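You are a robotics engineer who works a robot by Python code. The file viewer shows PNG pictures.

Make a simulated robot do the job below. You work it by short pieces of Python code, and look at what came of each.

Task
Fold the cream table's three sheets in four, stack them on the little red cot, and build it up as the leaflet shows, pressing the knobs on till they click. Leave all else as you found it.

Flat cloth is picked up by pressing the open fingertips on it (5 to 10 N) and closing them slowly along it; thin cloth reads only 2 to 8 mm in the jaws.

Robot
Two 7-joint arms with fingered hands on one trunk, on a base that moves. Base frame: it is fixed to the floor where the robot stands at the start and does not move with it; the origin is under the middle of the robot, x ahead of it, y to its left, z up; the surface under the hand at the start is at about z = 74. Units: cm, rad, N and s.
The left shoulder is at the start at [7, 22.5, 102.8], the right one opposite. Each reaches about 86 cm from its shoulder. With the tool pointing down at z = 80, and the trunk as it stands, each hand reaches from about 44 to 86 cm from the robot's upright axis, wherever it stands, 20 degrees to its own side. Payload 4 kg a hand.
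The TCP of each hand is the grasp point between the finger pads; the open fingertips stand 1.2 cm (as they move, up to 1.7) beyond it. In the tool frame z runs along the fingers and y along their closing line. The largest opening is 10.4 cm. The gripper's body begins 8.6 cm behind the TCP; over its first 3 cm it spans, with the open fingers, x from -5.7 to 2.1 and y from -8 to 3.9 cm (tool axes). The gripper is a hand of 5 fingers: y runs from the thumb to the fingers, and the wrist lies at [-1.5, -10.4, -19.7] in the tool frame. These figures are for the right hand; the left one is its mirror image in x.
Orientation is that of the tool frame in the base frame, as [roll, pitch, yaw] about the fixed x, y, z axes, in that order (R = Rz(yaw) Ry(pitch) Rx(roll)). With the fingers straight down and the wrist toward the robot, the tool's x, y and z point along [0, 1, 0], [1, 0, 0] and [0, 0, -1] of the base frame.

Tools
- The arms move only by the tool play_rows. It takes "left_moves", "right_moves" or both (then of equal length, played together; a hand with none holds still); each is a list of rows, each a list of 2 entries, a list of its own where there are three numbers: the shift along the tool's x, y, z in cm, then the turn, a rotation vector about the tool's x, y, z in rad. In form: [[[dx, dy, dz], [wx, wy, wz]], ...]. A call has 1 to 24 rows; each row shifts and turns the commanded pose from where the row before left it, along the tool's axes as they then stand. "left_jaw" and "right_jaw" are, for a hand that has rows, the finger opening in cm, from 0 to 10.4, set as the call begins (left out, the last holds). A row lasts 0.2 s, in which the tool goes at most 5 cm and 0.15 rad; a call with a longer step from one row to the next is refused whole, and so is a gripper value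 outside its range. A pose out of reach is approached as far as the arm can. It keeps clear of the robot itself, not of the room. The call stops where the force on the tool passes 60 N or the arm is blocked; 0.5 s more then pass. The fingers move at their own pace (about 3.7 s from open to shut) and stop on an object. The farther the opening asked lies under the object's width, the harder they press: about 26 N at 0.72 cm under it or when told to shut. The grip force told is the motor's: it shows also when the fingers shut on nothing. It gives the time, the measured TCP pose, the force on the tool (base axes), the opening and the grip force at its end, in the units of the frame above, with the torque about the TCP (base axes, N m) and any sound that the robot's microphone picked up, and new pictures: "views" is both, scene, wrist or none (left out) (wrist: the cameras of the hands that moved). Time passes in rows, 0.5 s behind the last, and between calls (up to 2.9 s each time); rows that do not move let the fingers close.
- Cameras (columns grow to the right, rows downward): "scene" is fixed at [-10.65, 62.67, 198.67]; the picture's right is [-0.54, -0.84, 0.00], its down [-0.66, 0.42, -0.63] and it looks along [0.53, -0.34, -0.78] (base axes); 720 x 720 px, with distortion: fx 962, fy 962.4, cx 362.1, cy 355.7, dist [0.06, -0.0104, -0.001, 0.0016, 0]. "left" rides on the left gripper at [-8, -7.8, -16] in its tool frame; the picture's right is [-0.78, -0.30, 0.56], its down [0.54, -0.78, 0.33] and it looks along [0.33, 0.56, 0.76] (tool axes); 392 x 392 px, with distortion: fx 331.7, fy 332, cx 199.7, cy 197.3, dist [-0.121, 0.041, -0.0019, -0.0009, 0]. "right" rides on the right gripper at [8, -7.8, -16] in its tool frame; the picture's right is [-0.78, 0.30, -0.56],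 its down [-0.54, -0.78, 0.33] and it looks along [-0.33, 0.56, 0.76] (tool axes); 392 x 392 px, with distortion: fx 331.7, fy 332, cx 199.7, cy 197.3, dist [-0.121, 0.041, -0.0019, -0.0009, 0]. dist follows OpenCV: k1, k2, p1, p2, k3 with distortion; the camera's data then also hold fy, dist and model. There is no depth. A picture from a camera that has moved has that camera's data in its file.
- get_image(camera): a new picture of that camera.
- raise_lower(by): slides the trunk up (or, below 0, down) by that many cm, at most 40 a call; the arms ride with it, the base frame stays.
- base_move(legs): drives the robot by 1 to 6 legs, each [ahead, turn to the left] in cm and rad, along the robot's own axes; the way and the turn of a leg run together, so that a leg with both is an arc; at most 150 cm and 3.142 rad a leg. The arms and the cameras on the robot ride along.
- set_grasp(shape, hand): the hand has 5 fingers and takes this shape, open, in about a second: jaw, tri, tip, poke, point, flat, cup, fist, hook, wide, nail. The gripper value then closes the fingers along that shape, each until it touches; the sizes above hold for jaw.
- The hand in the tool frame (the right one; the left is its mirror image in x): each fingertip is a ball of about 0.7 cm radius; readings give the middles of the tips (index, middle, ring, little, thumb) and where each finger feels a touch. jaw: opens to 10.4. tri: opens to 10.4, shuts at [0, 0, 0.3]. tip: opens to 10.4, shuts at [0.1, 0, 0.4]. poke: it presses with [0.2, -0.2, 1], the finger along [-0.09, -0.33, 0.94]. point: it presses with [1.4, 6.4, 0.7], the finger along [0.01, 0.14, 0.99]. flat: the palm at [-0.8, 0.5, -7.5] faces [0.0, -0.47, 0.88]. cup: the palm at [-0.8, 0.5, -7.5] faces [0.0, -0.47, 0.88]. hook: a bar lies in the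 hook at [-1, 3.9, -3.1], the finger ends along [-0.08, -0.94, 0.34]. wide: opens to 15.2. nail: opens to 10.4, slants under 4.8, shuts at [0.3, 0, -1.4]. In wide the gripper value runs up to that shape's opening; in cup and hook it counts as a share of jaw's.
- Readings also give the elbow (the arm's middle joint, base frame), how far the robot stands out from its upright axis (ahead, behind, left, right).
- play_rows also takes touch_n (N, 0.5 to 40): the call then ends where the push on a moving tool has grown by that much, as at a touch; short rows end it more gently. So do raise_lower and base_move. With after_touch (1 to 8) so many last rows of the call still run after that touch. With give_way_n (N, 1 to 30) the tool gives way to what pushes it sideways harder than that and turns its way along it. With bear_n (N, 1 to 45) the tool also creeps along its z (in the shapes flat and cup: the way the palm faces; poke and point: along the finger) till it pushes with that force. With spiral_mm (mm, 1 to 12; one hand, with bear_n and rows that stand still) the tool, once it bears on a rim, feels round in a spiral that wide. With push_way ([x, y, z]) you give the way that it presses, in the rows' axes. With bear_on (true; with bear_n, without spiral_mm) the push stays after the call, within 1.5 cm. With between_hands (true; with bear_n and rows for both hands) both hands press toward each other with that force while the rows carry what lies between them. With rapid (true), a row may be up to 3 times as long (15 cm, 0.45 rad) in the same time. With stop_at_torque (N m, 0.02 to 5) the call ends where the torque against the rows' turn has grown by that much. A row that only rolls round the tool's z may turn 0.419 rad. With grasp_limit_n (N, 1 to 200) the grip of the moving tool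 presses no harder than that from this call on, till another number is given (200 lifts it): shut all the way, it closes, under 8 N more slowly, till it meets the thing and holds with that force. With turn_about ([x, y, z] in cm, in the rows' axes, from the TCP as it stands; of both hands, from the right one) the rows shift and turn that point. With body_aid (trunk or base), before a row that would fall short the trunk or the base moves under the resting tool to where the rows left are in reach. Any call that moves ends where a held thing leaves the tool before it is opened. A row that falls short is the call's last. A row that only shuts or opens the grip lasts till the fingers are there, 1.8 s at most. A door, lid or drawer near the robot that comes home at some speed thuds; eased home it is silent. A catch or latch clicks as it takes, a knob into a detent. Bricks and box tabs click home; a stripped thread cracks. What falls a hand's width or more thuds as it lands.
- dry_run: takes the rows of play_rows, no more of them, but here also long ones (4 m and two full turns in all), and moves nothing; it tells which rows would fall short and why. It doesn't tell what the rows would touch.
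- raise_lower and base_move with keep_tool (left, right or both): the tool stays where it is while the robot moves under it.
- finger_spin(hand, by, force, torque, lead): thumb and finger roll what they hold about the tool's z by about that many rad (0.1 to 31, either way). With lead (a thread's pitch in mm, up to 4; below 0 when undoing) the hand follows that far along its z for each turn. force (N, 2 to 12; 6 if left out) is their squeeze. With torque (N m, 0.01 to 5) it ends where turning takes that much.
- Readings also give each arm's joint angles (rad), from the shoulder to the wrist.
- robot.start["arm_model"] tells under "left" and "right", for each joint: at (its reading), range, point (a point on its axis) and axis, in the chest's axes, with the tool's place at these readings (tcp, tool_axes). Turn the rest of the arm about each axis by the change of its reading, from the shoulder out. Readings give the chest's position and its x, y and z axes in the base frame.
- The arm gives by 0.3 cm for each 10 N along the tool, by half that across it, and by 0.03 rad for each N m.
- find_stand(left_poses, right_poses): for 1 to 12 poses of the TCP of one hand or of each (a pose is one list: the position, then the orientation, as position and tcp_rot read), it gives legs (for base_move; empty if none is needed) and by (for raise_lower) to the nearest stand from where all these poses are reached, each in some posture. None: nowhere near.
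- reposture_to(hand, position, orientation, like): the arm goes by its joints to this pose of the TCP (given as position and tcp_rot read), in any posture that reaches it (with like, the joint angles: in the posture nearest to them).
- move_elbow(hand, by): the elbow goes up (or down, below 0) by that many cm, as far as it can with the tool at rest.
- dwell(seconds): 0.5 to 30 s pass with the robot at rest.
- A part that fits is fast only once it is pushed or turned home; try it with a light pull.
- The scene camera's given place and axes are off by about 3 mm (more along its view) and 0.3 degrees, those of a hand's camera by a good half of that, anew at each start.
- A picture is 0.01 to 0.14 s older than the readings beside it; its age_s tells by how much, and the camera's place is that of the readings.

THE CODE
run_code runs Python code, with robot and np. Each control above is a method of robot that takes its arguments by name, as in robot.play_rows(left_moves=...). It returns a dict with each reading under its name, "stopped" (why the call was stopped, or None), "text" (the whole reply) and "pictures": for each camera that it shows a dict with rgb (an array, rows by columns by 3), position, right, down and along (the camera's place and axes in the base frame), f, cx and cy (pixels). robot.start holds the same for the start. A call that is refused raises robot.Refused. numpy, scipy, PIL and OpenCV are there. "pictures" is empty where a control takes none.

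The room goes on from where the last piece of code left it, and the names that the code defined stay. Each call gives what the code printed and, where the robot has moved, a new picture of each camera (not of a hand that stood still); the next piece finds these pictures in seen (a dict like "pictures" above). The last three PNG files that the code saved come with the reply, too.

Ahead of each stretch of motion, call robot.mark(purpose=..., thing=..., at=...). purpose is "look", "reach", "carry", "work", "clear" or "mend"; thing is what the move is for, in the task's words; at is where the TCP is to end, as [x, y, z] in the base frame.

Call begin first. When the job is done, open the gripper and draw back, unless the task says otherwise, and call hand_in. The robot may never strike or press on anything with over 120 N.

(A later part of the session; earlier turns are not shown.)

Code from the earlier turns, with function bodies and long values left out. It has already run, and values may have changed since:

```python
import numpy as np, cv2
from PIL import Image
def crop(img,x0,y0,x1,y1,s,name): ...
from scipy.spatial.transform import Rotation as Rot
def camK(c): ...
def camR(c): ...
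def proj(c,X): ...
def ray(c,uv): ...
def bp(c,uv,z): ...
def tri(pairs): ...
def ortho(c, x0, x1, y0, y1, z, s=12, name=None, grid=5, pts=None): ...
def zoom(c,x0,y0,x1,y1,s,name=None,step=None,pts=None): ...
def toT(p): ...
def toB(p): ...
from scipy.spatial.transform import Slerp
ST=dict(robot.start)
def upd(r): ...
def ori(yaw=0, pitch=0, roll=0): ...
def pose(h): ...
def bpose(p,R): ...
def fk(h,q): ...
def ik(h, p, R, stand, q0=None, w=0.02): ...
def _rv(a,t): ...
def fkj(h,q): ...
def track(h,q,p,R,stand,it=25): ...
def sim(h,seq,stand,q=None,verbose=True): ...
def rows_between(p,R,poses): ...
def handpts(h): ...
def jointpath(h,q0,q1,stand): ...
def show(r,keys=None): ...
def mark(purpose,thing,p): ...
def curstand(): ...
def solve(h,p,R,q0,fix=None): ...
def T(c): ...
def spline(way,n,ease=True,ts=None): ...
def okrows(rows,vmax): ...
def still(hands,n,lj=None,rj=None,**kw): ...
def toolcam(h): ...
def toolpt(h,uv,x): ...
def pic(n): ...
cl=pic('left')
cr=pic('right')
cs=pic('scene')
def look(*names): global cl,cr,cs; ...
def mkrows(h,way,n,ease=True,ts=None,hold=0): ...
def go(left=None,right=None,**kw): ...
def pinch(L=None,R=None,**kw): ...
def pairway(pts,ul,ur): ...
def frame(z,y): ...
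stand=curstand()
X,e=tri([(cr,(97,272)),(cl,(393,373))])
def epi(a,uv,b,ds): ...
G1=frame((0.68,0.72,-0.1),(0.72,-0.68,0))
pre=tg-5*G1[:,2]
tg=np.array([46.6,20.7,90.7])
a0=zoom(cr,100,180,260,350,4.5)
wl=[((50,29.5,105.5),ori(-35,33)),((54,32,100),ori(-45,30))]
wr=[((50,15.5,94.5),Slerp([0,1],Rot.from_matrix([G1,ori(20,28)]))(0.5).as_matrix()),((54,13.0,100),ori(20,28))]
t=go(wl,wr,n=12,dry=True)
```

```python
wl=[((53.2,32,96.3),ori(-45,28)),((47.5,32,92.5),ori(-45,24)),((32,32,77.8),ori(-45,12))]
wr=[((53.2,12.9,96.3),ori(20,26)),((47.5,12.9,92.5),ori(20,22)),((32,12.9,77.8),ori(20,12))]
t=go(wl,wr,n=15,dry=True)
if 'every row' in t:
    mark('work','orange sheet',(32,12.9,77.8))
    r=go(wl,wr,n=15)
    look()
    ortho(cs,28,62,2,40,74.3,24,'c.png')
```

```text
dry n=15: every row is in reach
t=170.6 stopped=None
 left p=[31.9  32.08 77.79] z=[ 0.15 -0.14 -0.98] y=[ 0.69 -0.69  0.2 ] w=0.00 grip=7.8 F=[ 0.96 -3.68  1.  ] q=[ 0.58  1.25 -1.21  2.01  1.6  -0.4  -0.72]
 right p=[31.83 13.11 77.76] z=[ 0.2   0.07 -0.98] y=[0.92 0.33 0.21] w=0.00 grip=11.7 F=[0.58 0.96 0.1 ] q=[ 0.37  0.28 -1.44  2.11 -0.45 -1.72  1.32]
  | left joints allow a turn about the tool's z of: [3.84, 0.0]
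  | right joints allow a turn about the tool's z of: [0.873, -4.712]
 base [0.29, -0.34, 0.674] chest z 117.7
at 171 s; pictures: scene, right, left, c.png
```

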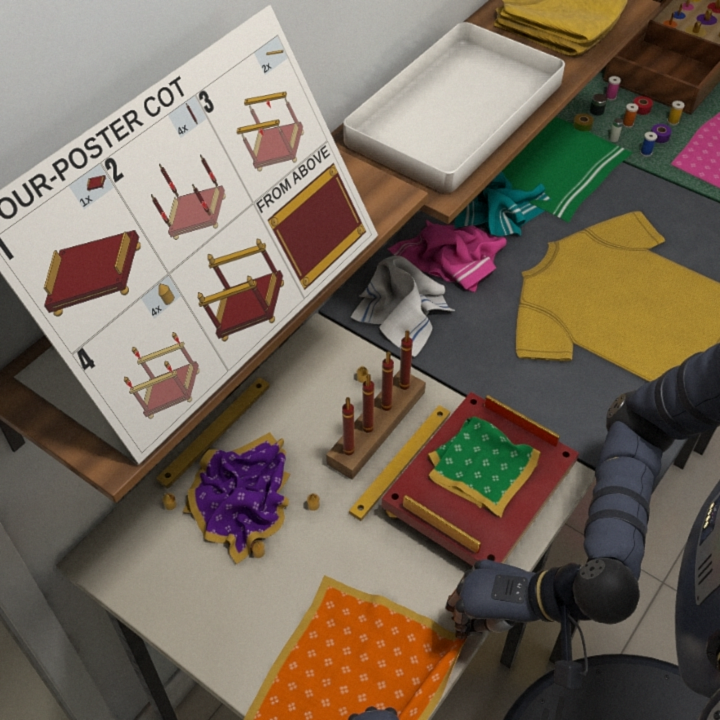

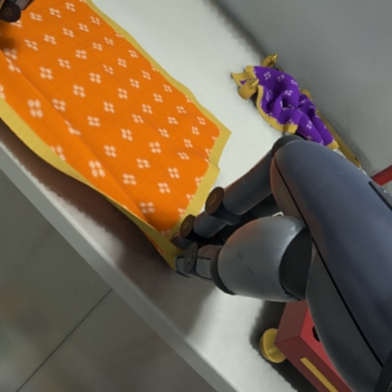

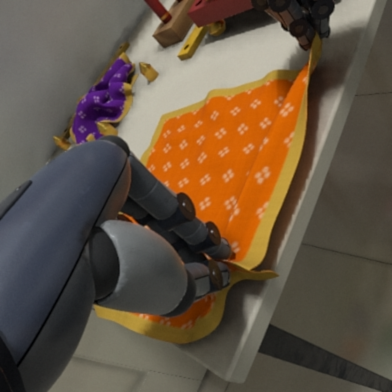

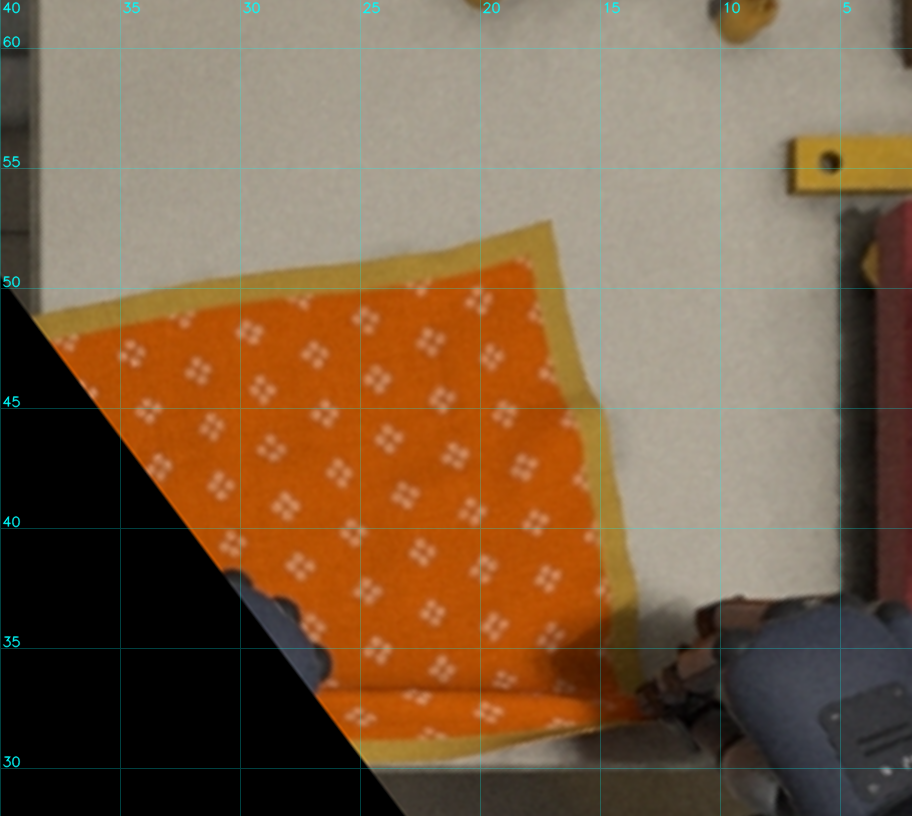

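```python
mark('clear','orange sheet',(30.8,12.9,77.3))
r=go([((30.8,32,77.3),ori(-45,12))],[((30.8,12.9,77.3),ori(20,12))],n=3,lj=3.4,rj=3.4,quiet=True)
wl=[((31,32.5,80.5),ori(-38,8)),((36,35.7,79.5),ori(5))]
wr=[((31.5,13.2,80.5),ori(20,8)),((40.2,16.0,79.5),ori(14))]
t=go(wl,wr,n=9,dry=True)
mark('reach','orange sheet',(40.2,16,79.5))
r=go(wl,wr,n=9)
look()
ortho(cs,28,62,2,40,74.3,24,'c.png')
Image.fromarray(np.hstack([ortho(cl,26,54,24,44,74.25,32,grid=2),ortho(cr,26,54,9,29,74.25,32,grid=2)])).save('a.png')
```

```text
dry n=9: every row is in reach
t=174.2 stopped=None
 left p=[35.99 35.7  79.53] z=[ 0. -0. -1.] y=[1.   0.09 0.  ] w=3.48 grip=0.1 F=[-0.34  0.23  1.4 ] q=[ 0.52  1.09 -1.01  2.15  0.49 -1.02  0.9 ]
 right p=[40.15 16.   79.45] z=[-0.01 -0.01 -1.  ] y=[ 0.97  0.24 -0.01] w=3.48 grip=0.1 F=[-0.15 -0.69 -0.4 ] q=[ 0.5   0.15 -1.12  1.91 -0.08 -1.76  1.17]
  | left joints allow a turn about the tool's z of: [3.84, -1.222]
  | right joints allow a turn about the tool's z of: [0.524, -4.363]
 base [0.29, -0.34, 0.674] chest z 117.7
at 174 s; pictures: scene, right, left, c.png, a.png
```

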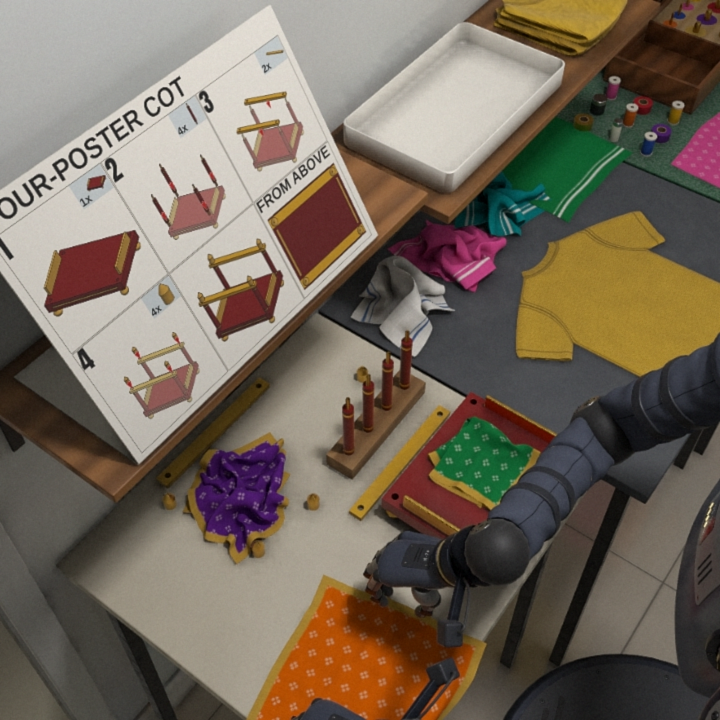

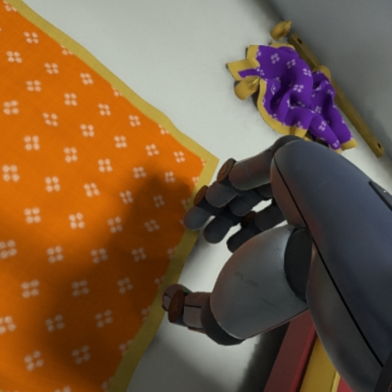

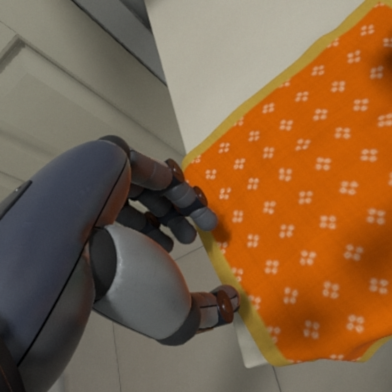

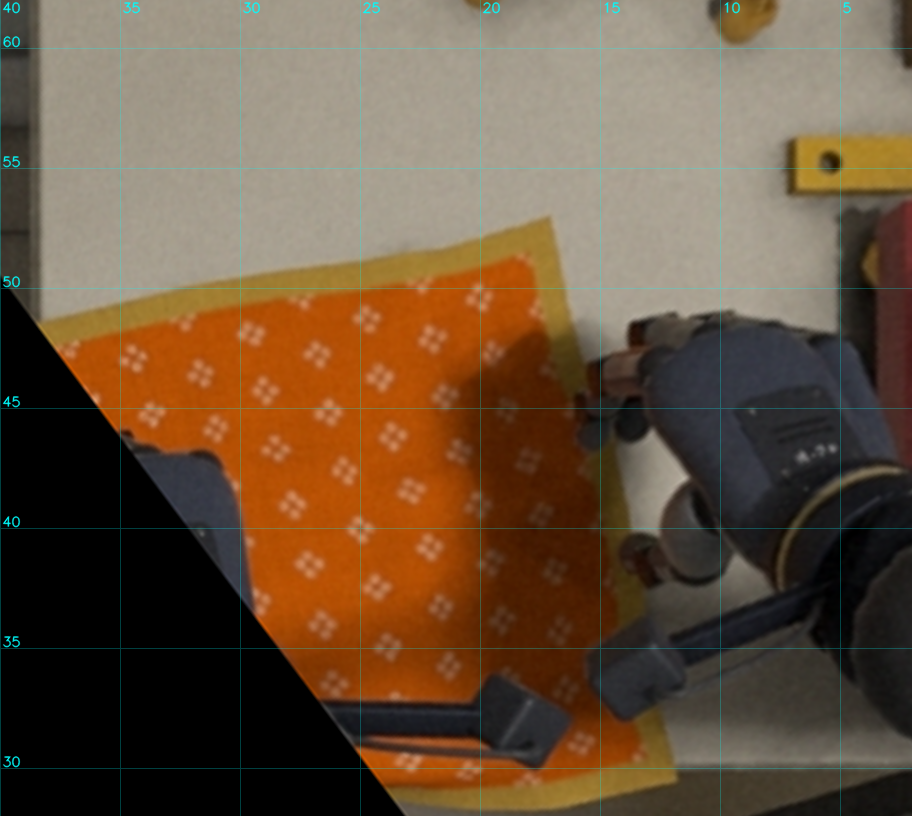

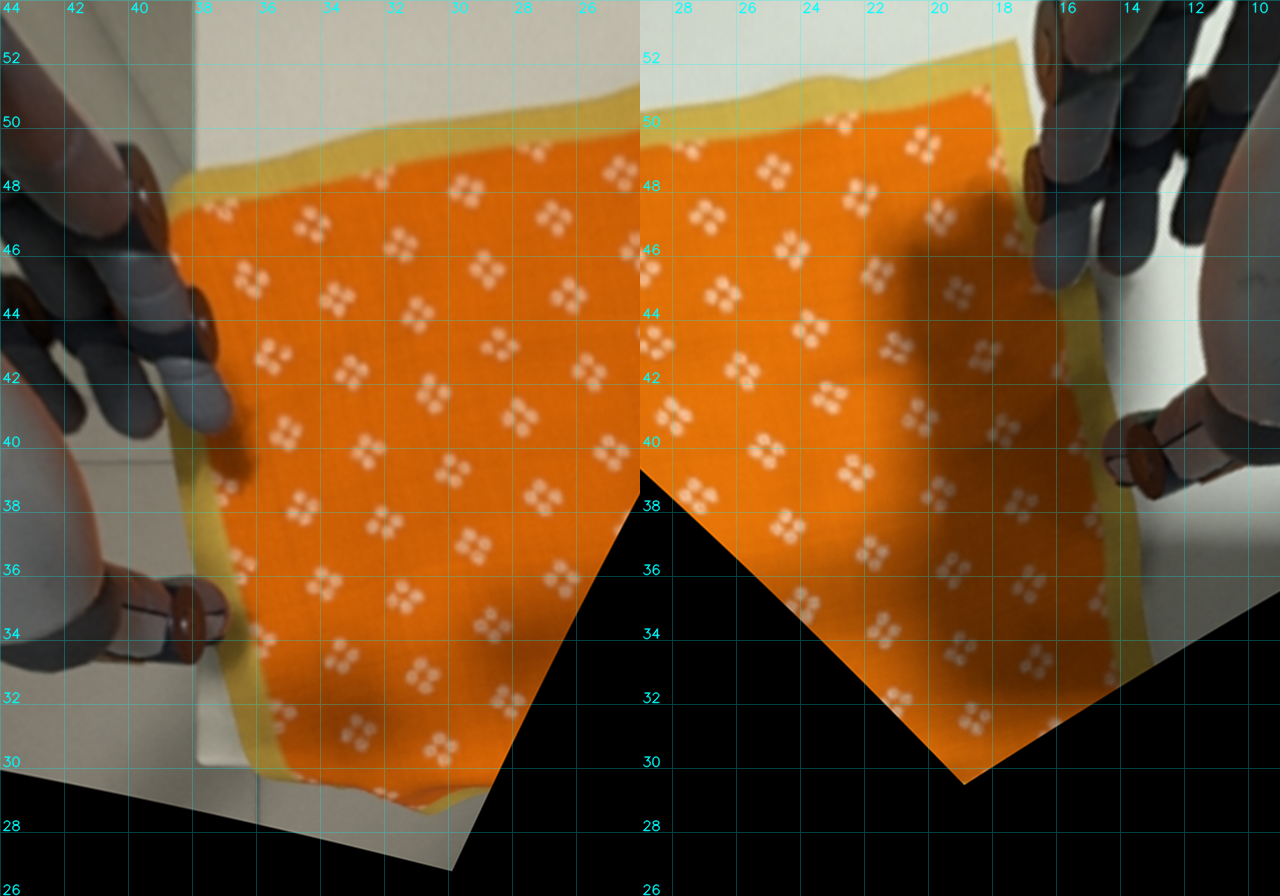

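```python
mark('reach','orange sheet',(40.9,16.4,75.3))
r=go([((36.5,35.6,75.9),ori(3))],[((40.9,16.4,75.9),ori(19))],n=3,quiet=True)
mark('work','orange sheet',(40.9,16.4,75.3))
r=pinch(True,True)
look('left','right')
Image.fromarray(np.hstack([zoom(cl,110,150,310,350,3.5),zoom(cr,90,150,290,350,3.5)])).save('a.png')
```

```text
pressed [('left', array([36.48, 35.52, 75.25]), 6.3, [None, None, None, None, [-0.31, -2.9, 1.2]]), ('right', array([40.92, 16.43, 75.27]), 6.8, None)] None
t=180.6 stopped=None
 left p=[36.49 35.42 75.34] z=[ 0. -0. -1.] y=[1.   0.06 0.  ] w=0.00 grip=8.3 F=[ 0.02 -1.08  6.4 ] q=[ 0.47  1.03 -1.04  2.04  0.43 -0.92  0.87]
 right p=[40.91 16.51 75.32] z=[ 0.01  0.01 -1.  ] y=[0.94 0.33 0.01] w=0.00 grip=8.1 F=[ 0.17 -1.24  6.4 ] q=[ 0.48  0.2  -1.16  1.83 -0.07 -1.56  1.16]
  | left_mean force: [0.27, -1.19, 5.66]
  | left_touch: [-, -, -, -, [-0.27, -1.49, 1.27]]
  | right_mean force: [0.85, -1.01, 5.67]
  | left joints allow a turn about the tool's z of: [3.665, -1.396]
  | right joints allow a turn about the tool's z of: [0.698, -4.189]
 base [0.29, -0.34, 0.674] chest z 117.7
left tips [[-0.59, 0.08, 0.44], [1.15, 0.26, 0.41], [2.76, -0.08, 0.06], [4.3, 0.1, -1.16], [0.14, -1.14, 0.39]]
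right tips [[0.68, 0.46, 0.49], [-1.12, 0.37, 0.51], [-2.76, -0.16, 0.1], [-4.32, 0.11, -1.2], [-0.03, -0.91, 0.37]]
at 181 s; pictures: scene, right, left, a.png
```

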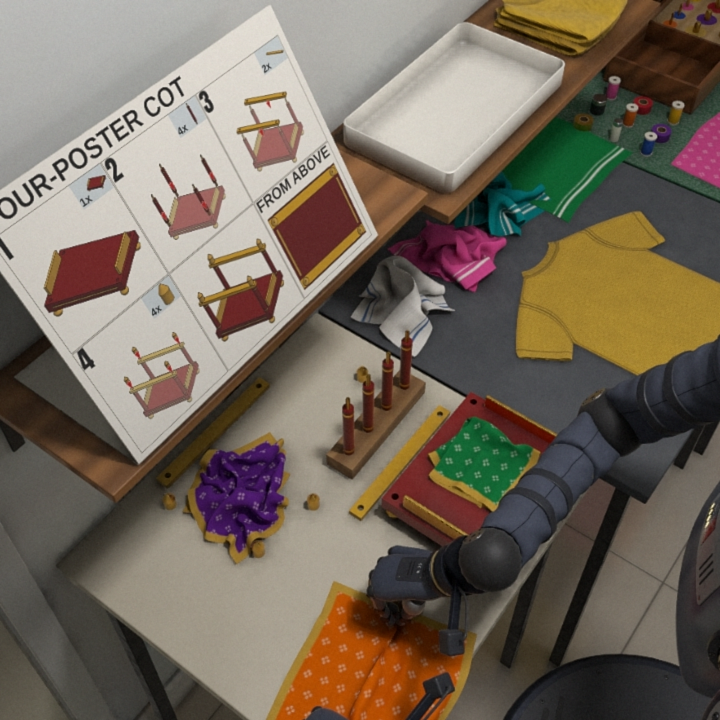

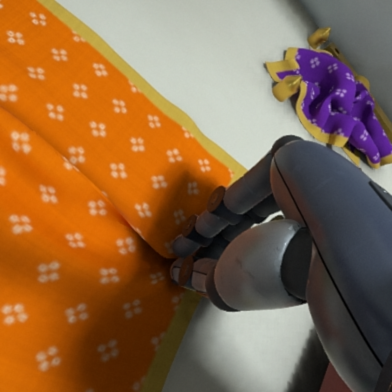

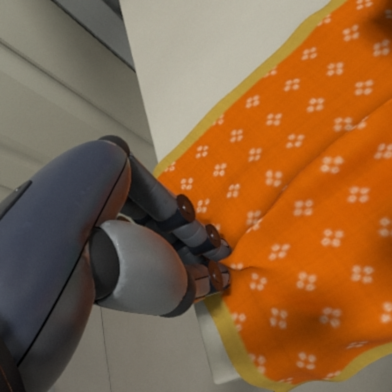

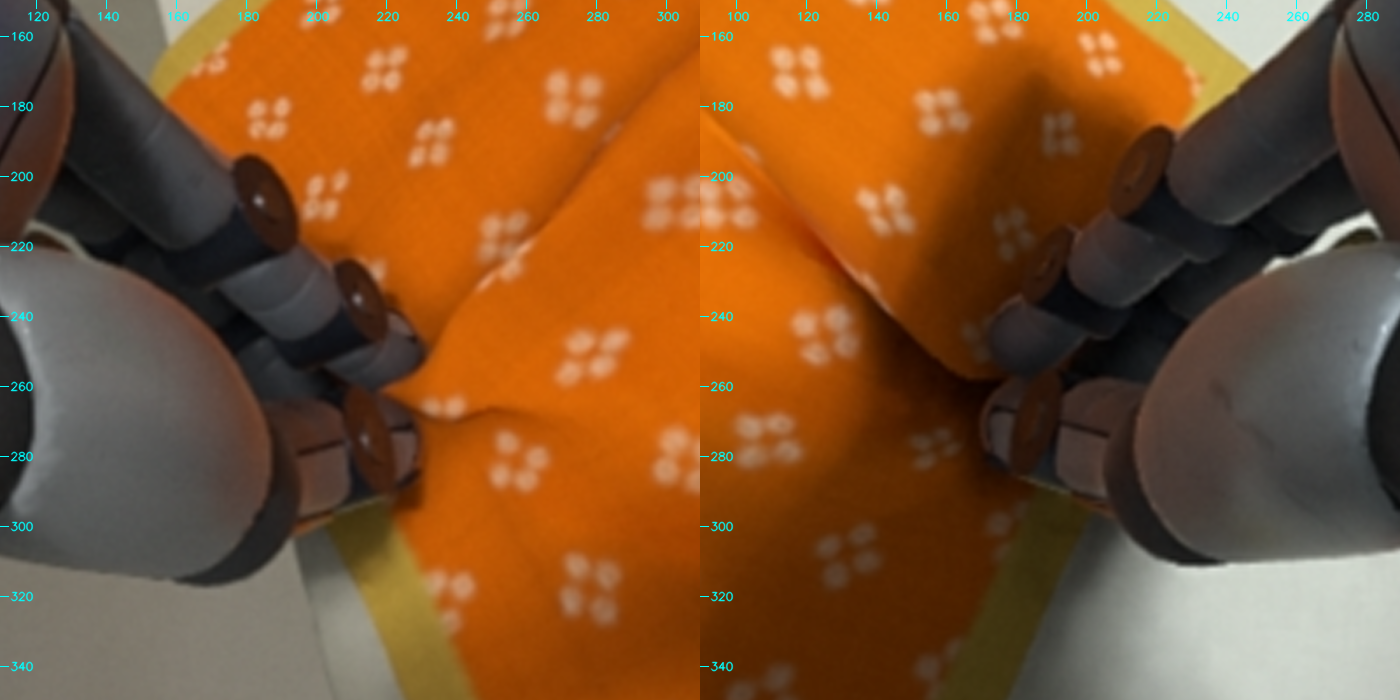

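```python
wl=[((36.8,35.2,80),ori(0,3)),((38.5,32.4,89.5),ori(-10,12))]
wr=[((40.4,15.8,80),ori(16,3)),((38.5,12.5,89.5),ori(6,12))]
t=go(wl,wr,n=8,dry=True)
if 'every row' in t:
    mark('work','orange sheet',(38.5,12.5,89.5))
    r=go(wl,wr,n=8)
    look()
    zoom(cs,230,470,500,720,4,'b.png')
```

```text
dry n=8: every row is in reach
t=182.7 stopped=None
 left p=[38.58 32.51 89.42] z=[ 0.2  -0.03 -0.98] y=[ 0.96 -0.17  0.21] w=0.00 grip=7.8 F=[ 0.05 -1.84 -0.3 ] q=[ 0.63  1.17 -0.94  2.29  0.65 -0.87  0.69]
 right p=[38.52 12.51 89.5 ] z=[ 0.2   0.01 -0.98] y=[0.97 0.11 0.2 ] w=0.00 grip=8.0 F=[ 0.29 -0.64  0.5 ] q=[ 0.36  0.02 -1.05  2.2  -0.54 -2.01  0.94]
  | left joints allow a turn about the tool's z of: [3.84, -1.222]
  | right joints allow a turn about the tool's z of: [0.175, -5.061]
 base [0.29, -0.33, 0.674] chest z 117.7
at 183 s; pictures: scene, right, left, b.png
```

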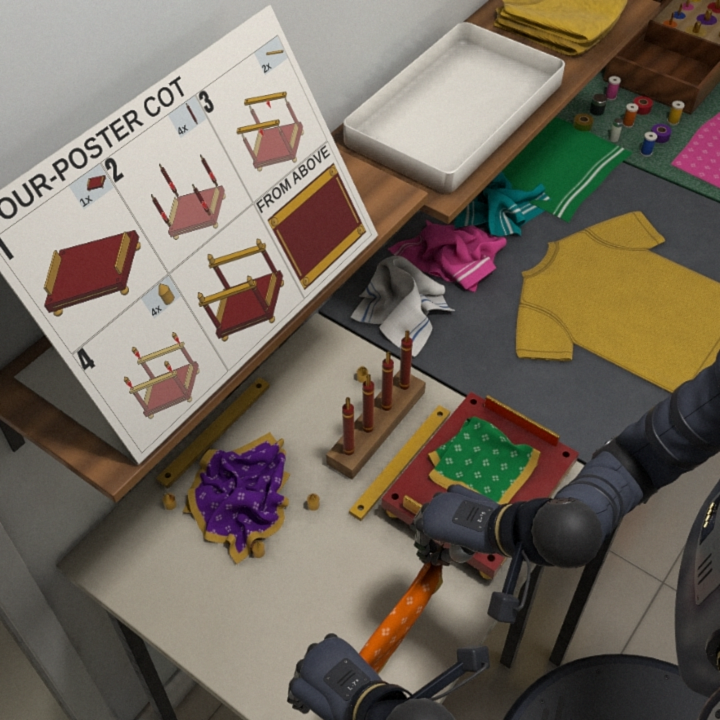

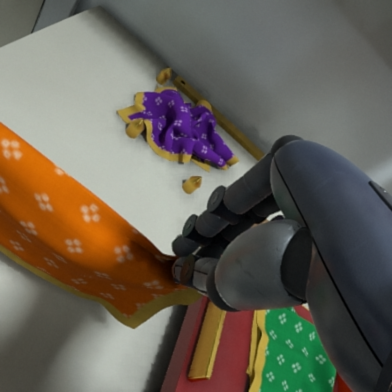

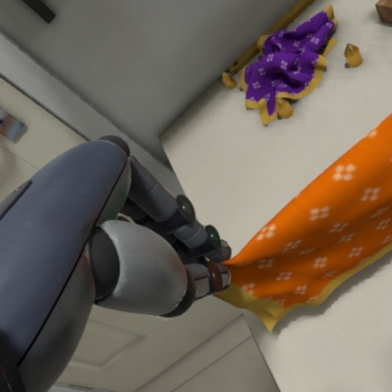

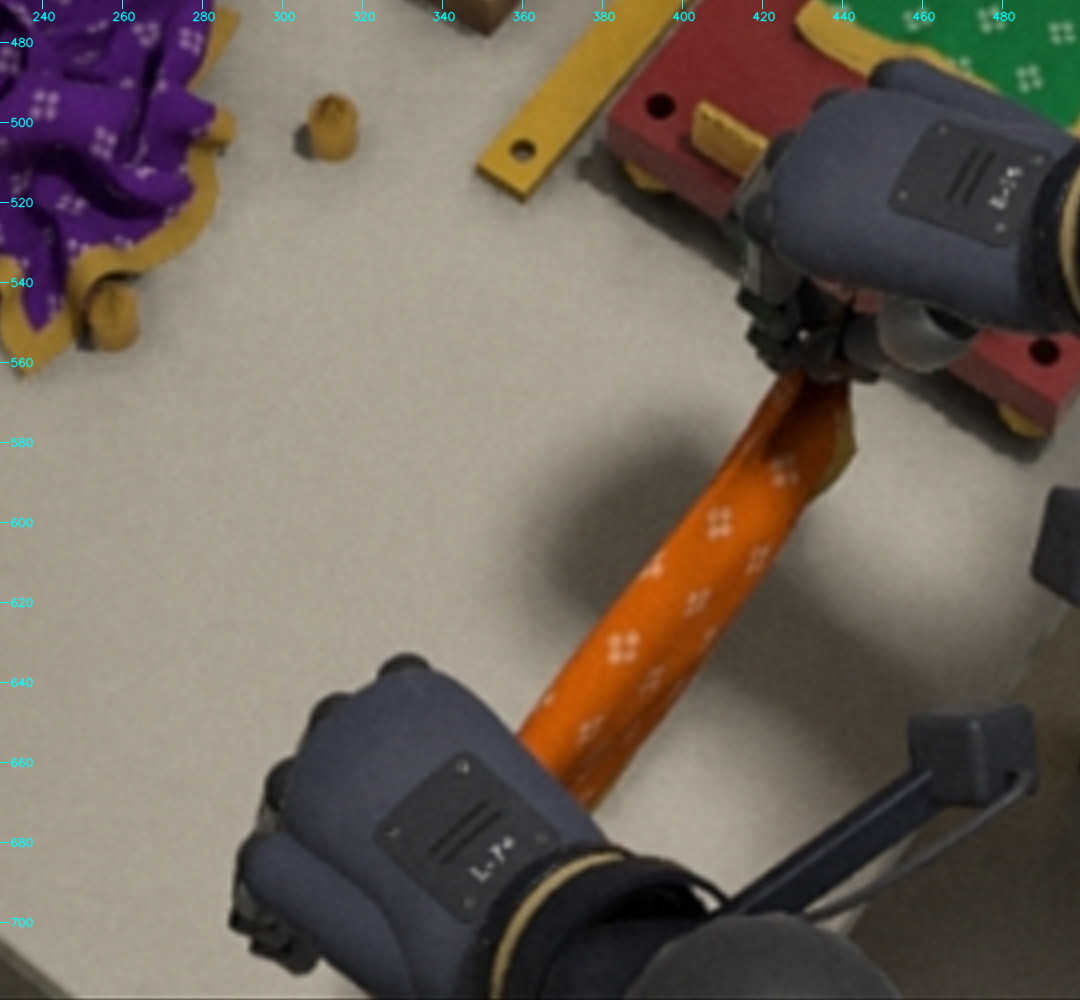

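```python
wl=[((39.5,32.5,86.8),ori(-10,10)),((45.2,32.5,84.3),ori(-10,2)),((53.7,32.5,76.3),ori(-10,-13))]
wr=[((39.5,12.5,86.8),ori(6,10)),((45.2,12.5,84.3),ori(6,2)),((53.7,12.5,76.3),ori(6,-13))]
t=go(wl,wr,n=12,dry=True)
if 'every row' in t:
    mark('work','orange sheet',(53.7,12.5,76.3))
    r=go(wl,wr,n=12)
    look()
    ortho(cs,34,64,2,40,74.4,24,'c.png')
    Image.fromarray(np.hstack([ortho(cl,38,60,20,38,74.4,34,grid=2),ortho(cr,38,60,6,24,74.4,34,grid=2)])).save('a.png')
```

```text
dry n=12: every row is in reach
t=186.6 stopped=None
 left p=[53.59 32.49 76.29] z=[-0.22  0.04 -0.97] y=[ 0.96 -0.17 -0.22] w=0.00 grip=8.0 F=[-0.43 -0.58  1.6 ] q=[ 0.95  0.5  -1.15  1.29  0.94 -1.09  0.23]
 right p=[53.69 12.47 76.35] z=[-0.22 -0.02 -0.98] y=[ 0.97  0.1  -0.22] w=0.00 grip=8.1 F=[-0.14  0.48 -1.4 ] q=[ 0.57  0.1  -0.72  1.5   0.12 -1.6   0.89]
  | left joints allow a turn about the tool's z of: [1.047, -1.92]
  | right joints allow a turn about the tool's z of: [1.047, -2.269]
 base [0.29, -0.34, 0.674] chest z 117.7
at 187 s; pictures: scene, right, left, c.png, a.png
```

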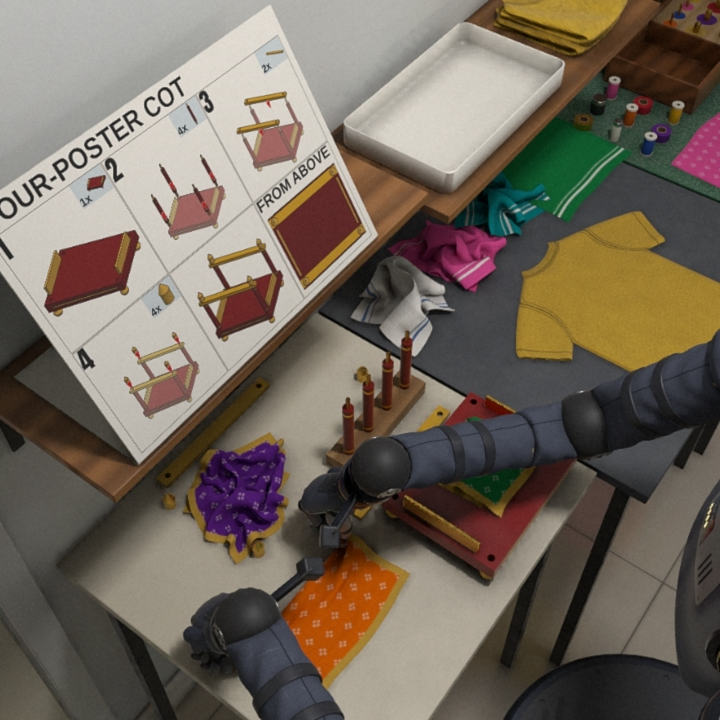

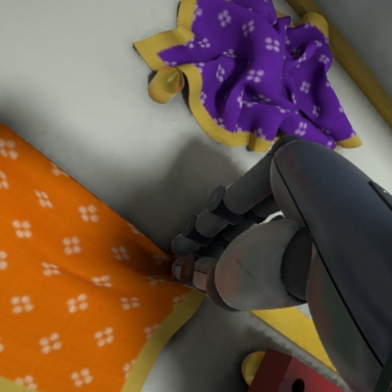

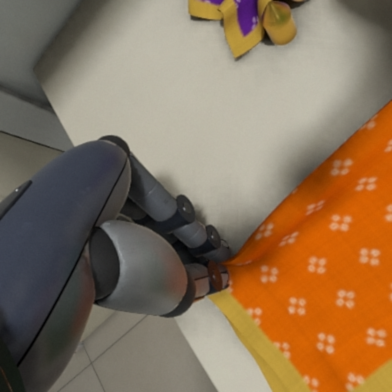

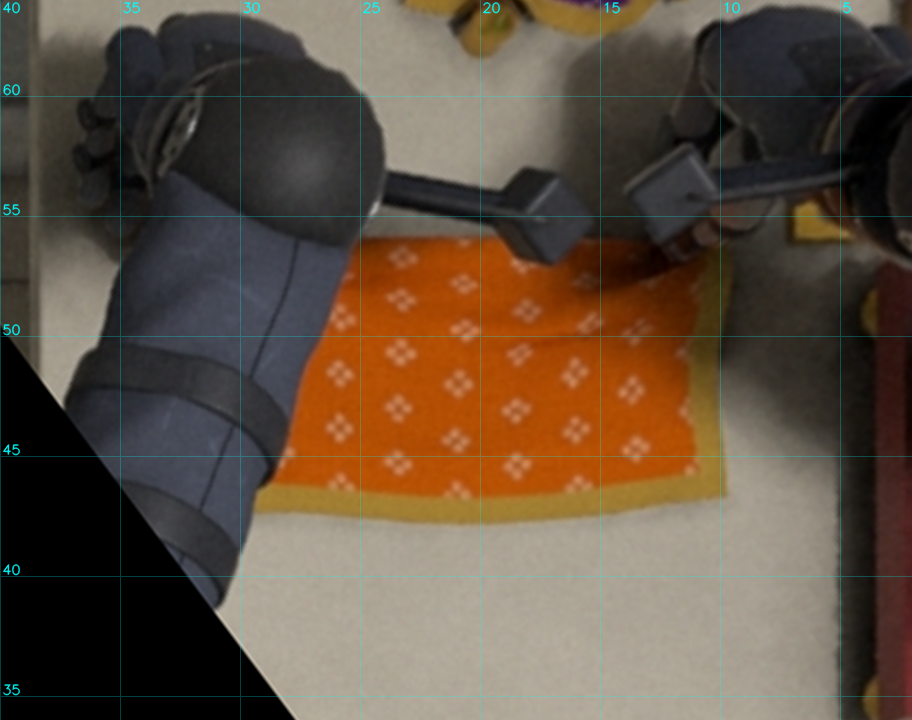

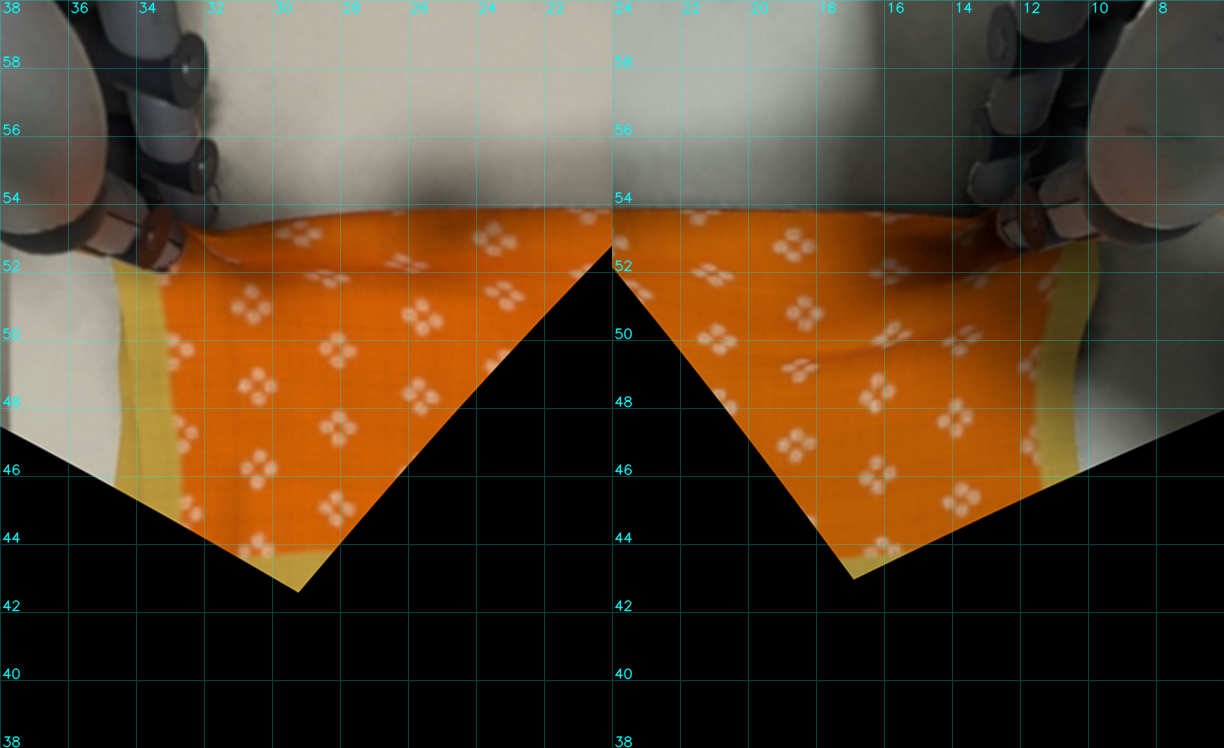

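```python
mark('clear','orange sheet',(54.4,12.5,76.6))
r=go([((54.3,32.5,76.7),ori(-10,-11))],[((54.4,12.5,76.7),ori(6,-11))],n=3,lj=3.8,rj=3.8,quiet=True)
wl=[((54,32.4,80),ori(-17,-5)),((46.5,29,80.5),ori(-64)),((44.4,22.2,78.5),ori(-90))]
wr=[((54.2,12.6,80),ori(13,-5)),((54,16,80.5),ori(62)),((53.9,22.2,78.5),ori(90))]
t=go(wl,wr,n=14,dry=True,ts=[0,1.5,6.5,10])
if 'every row' in t:
    mark('reach','orange sheet',(53.9,22.2,78.5))
    r=go(wl,wr,n=14,ts=[0,1.5,6.5,10])
    look()
    ortho(cs,34,64,2,40,74.5,24,'c.png')
    Image.fromarray(np.vstack([ortho(cl,39,57,6,38,74.5,32,grid=2),ortho(cr,39,57,6,38,74.5,32,grid=2)])).save('a.png')
```

```text
dry n=15: every row is in reach
t=191.1 stopped=None
 left p=[44.42 22.08 78.5 ] z=[ 0. -0. -1.] y=[-0. -1.  0.] w=3.63 grip=0.0 F=[0.58 0.96 0.3 ] q=[ 0.91  0.53 -1.15  1.44  1.61 -1.26 -1.2 ]
 right p=[53.84 22.16 78.61] z=[-0.  0. -1.] y=[-0.  1.  0.] w=3.63 grip=0.1 F=[-0.17 -1.86  0.7 ] q=[ 0.83  0.13 -0.88  1.17  1.03 -1.13 -0.61]
  | left joints allow a turn about the tool's z of: [1.396, -2.793]
  | right joints allow a turn about the tool's z of: [1.571, -0.873]
 base [0.29, -0.33, 0.674] chest z 117.8
at 191 s; pictures: scene, right, left, c.png, a.png
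```

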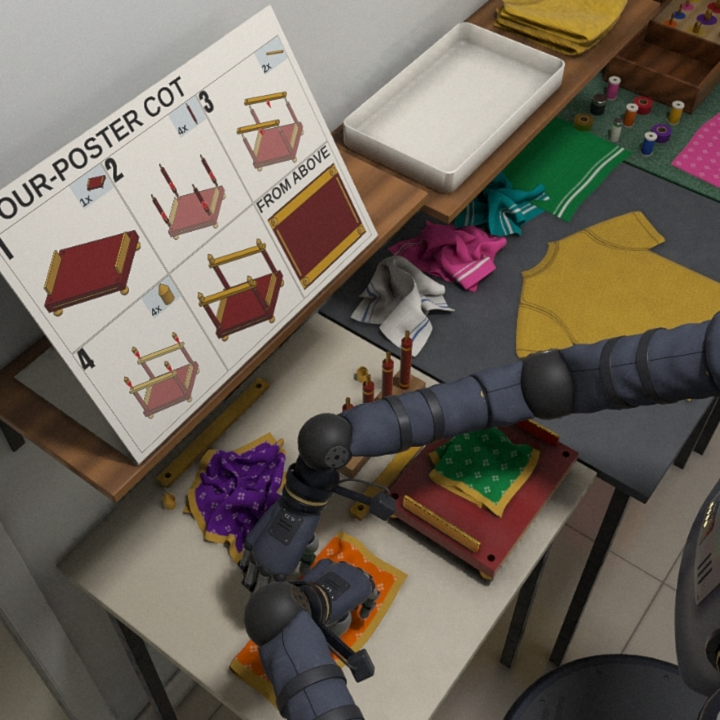

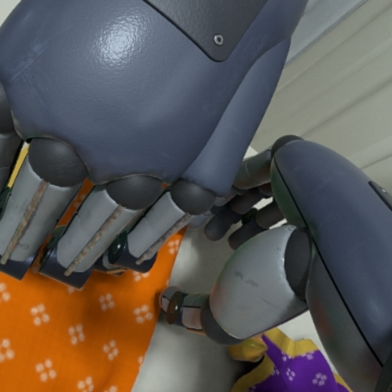

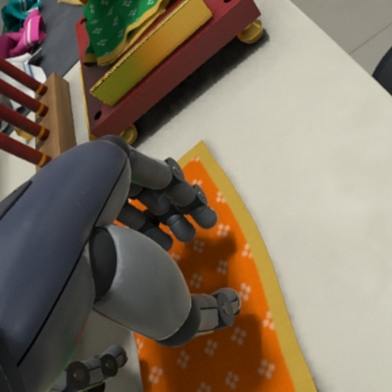

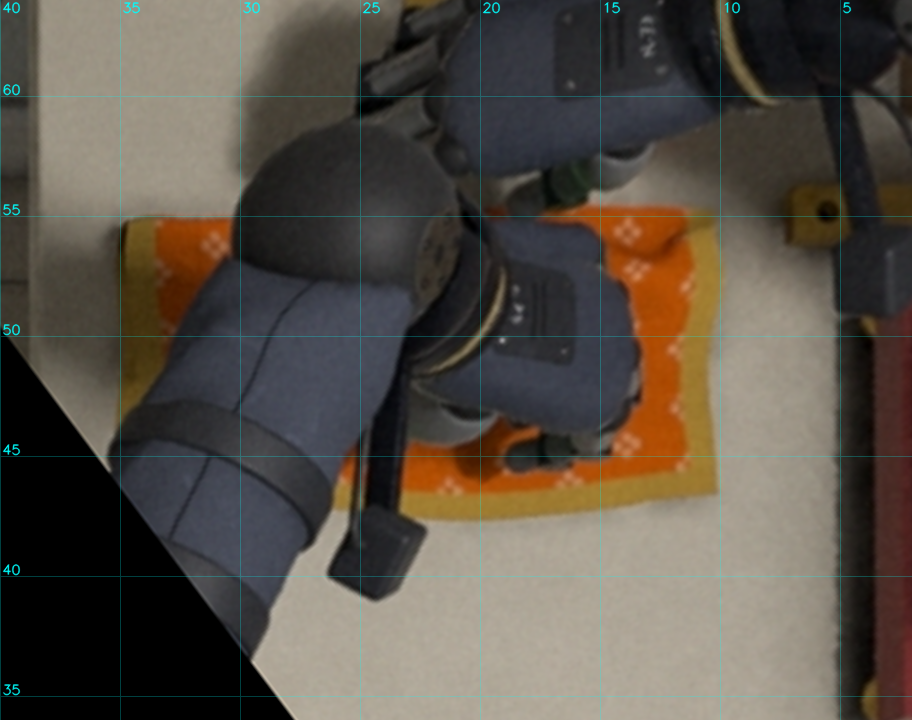

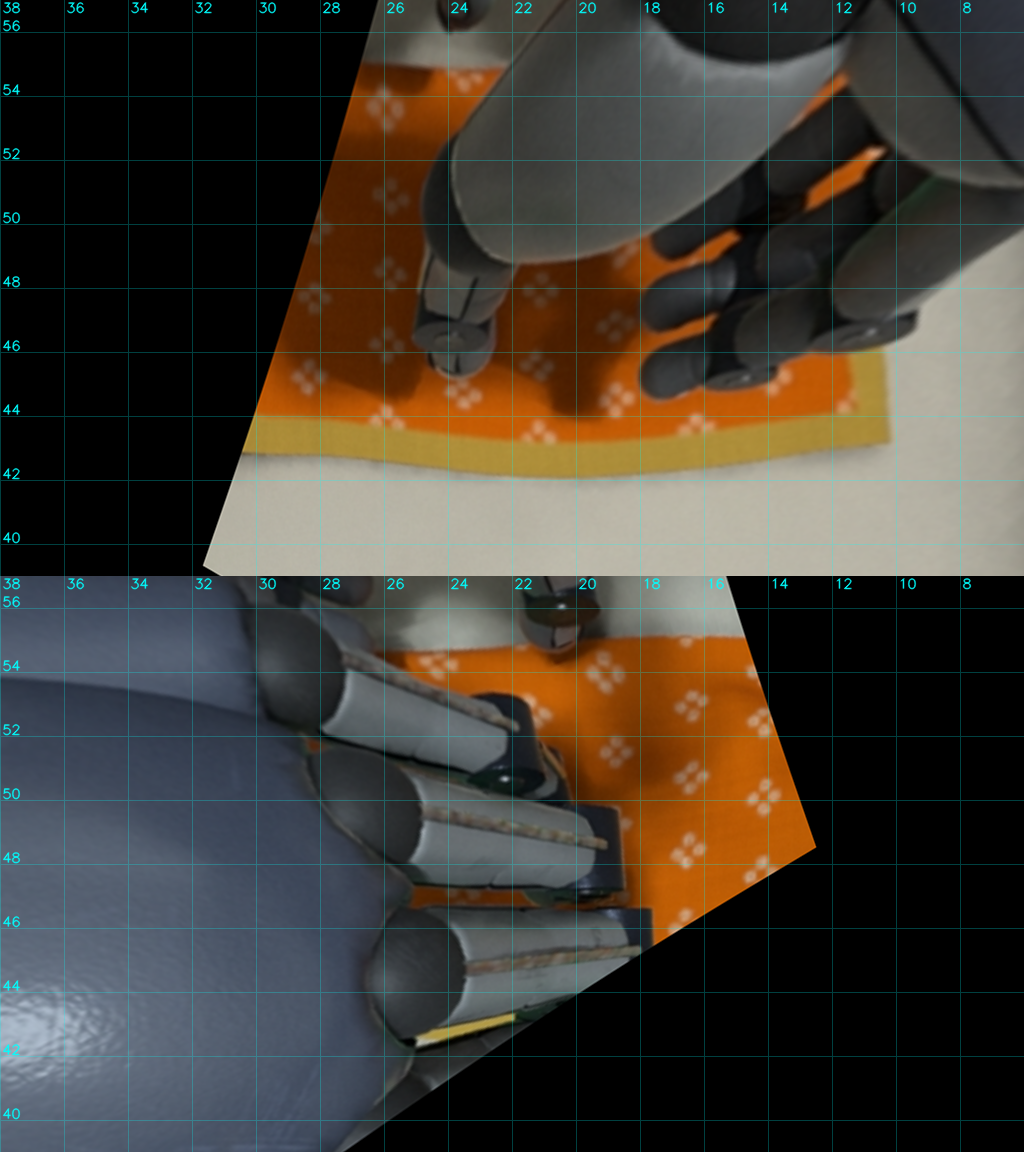

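```python
mark('reach','orange sheet',(53.8,22.55,75.5))
r=go([((44.5,22.35,76.1),ori(-90))],[((53.8,22.55,76.1),ori(90))],n=3,quiet=True)
mark('work','orange sheet',(53.8,22.55,75.5))
r=pinch(True,True,F=8,n=9)
look()
Image.fromarray(np.hstack([zoom(cl,110,130,330,392,3),zoom(cr,70,130,290,392,3)])).save('a.png')
```

```text
pressed [('left', array([44.44, 22.34, 75.33]), 9.0, None), ('right', array([53.83, 22.66, 75.26]), 6.7, None)] None
t=197.5 stopped=None
 left p=[44.48 22.31 75.43] z=[ 0.  0. -1.] y=[ 0. -1. -0.] w=0.00 grip=7.7 F=[-1.24 -0.17  7.3 ] q=[ 0.87  0.5  -1.16  1.35  1.59 -1.23 -1.27]
 right p=[53.79 22.65 75.35] z=[ 0.01  0.   -1.  ] y=[-0.  1.  0.] w=0.00 grip=7.7 F=[-1.68 -1.61  7.5 ] q=[ 0.81  0.09 -0.89  1.07  1.02 -1.06 -0.67]
  | left_mean force: [-1.34, -0.46, 7.81]
  | right_mean force: [-1.39, -2.58, 8.06]
  | left joints allow a turn about the tool's z of: [1.396, -2.967]
  | right joints allow a turn about the tool's z of: [1.571, -0.698]
 base [0.29, -0.33, 0.674] chest z 117.8
left tips [[-0.58, 0.38, 0.45], [1.13, 0.67, 0.49], [2.75, 0.06, -0.03], [4.31, 0.23, -1.14], [0.13, -1.11, 0.33]]
right tips [[0.7, 0.4, 0.55], [-1.09, 0.4, 0.39], [-2.79, -0.02, -0.01], [-4.28, 0.17, -1.23], [-0.03, -0.96, 0.38]]
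at 198 s; pictures: scene, right, left, a.png
```

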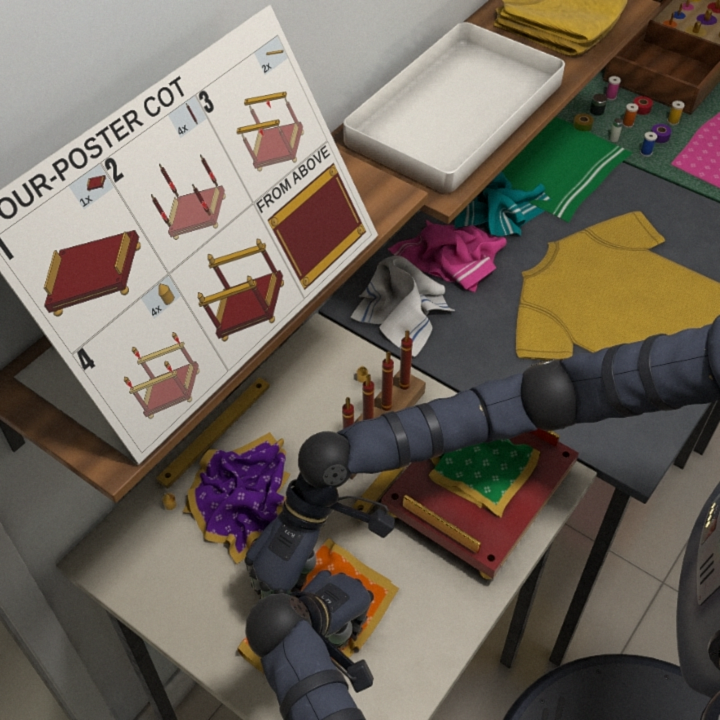

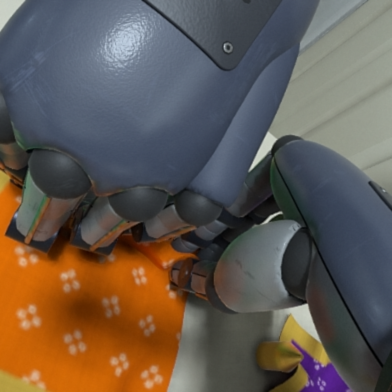

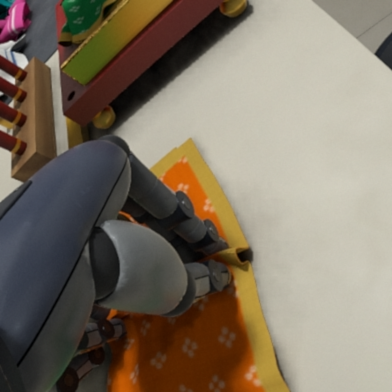

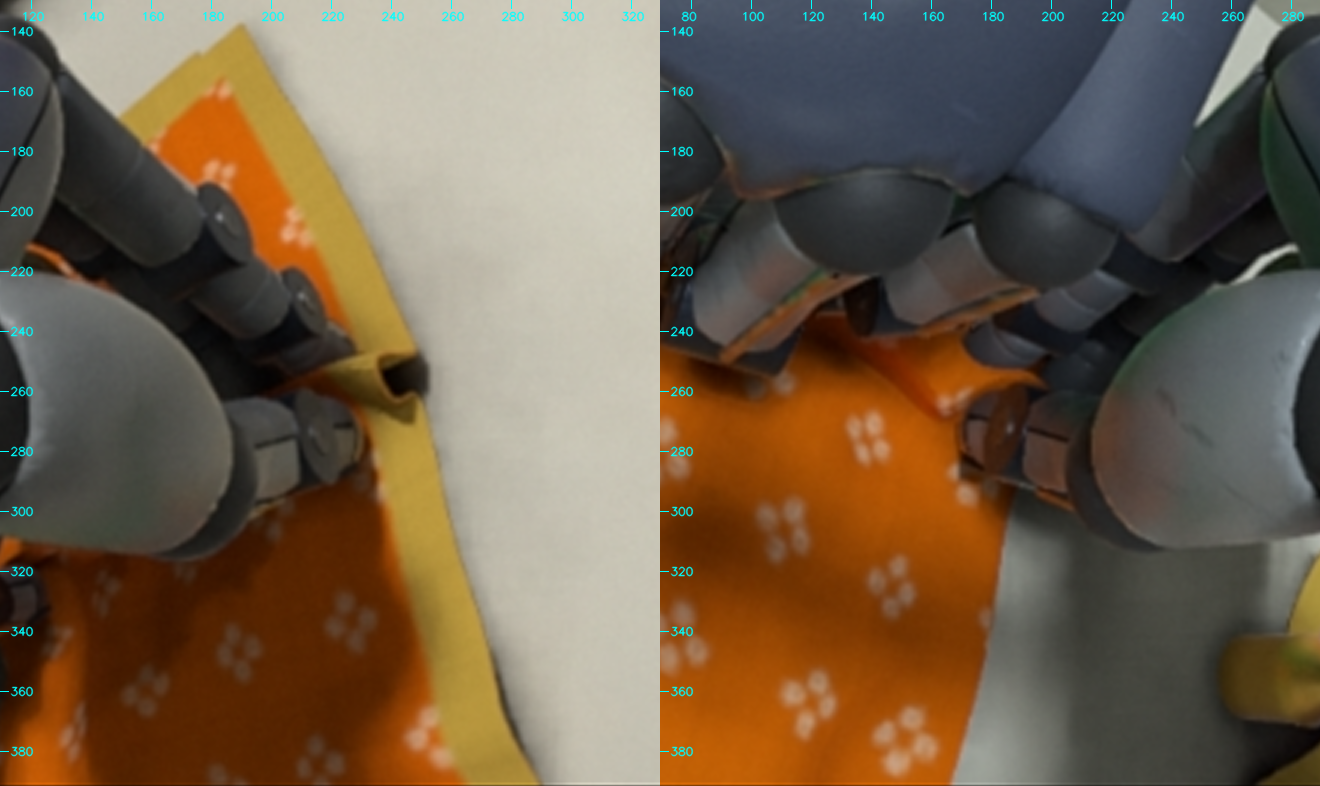

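```python
wl=[((44.2,22.3,81),ori(-90)),((42,19,92),ori(-90))]
wr=[((53.8,22.5,81),ori(90)),((51.75,19,92),ori(90))]
mark('carry','orange sheet',(51.75,19,92))
r=go(wl,wr,n=8)
look()
Image.fromarray(np.hstack([zoom(cl,120,170,340,392,3.2),zoom(cr,0,150,220,372,3.2)])).save('a.png')
```

```text
t=199.5 stopped=None
 left p=[42.15 19.04 92.04] z=[-0. -0. -1.] y=[ 0. -1.  0.] w=0.00 grip=7.7 F=[ 3.28 -0.38 -1.3 ] q=[ 1.07  0.58 -1.08  1.72  1.68 -1.4  -0.87]
 right p=[51.76 18.95 91.81] z=[ 0. -0. -1.] y=[-0.  1. -0.] w=0.00 grip=7.4 F=[-2.72 -1.54 -0.9 ] q=[ 0.93  0.24 -0.8   1.54  1.08 -1.42 -0.36]
  | left joints allow a turn about the tool's z of: [1.396, -3.316]
  | right joints allow a turn about the tool's z of: [1.571, -1.745]
 base [0.29, -0.34, 0.674] chest z 117.6
at 200 s; pictures: scene, right, left, a.png
```

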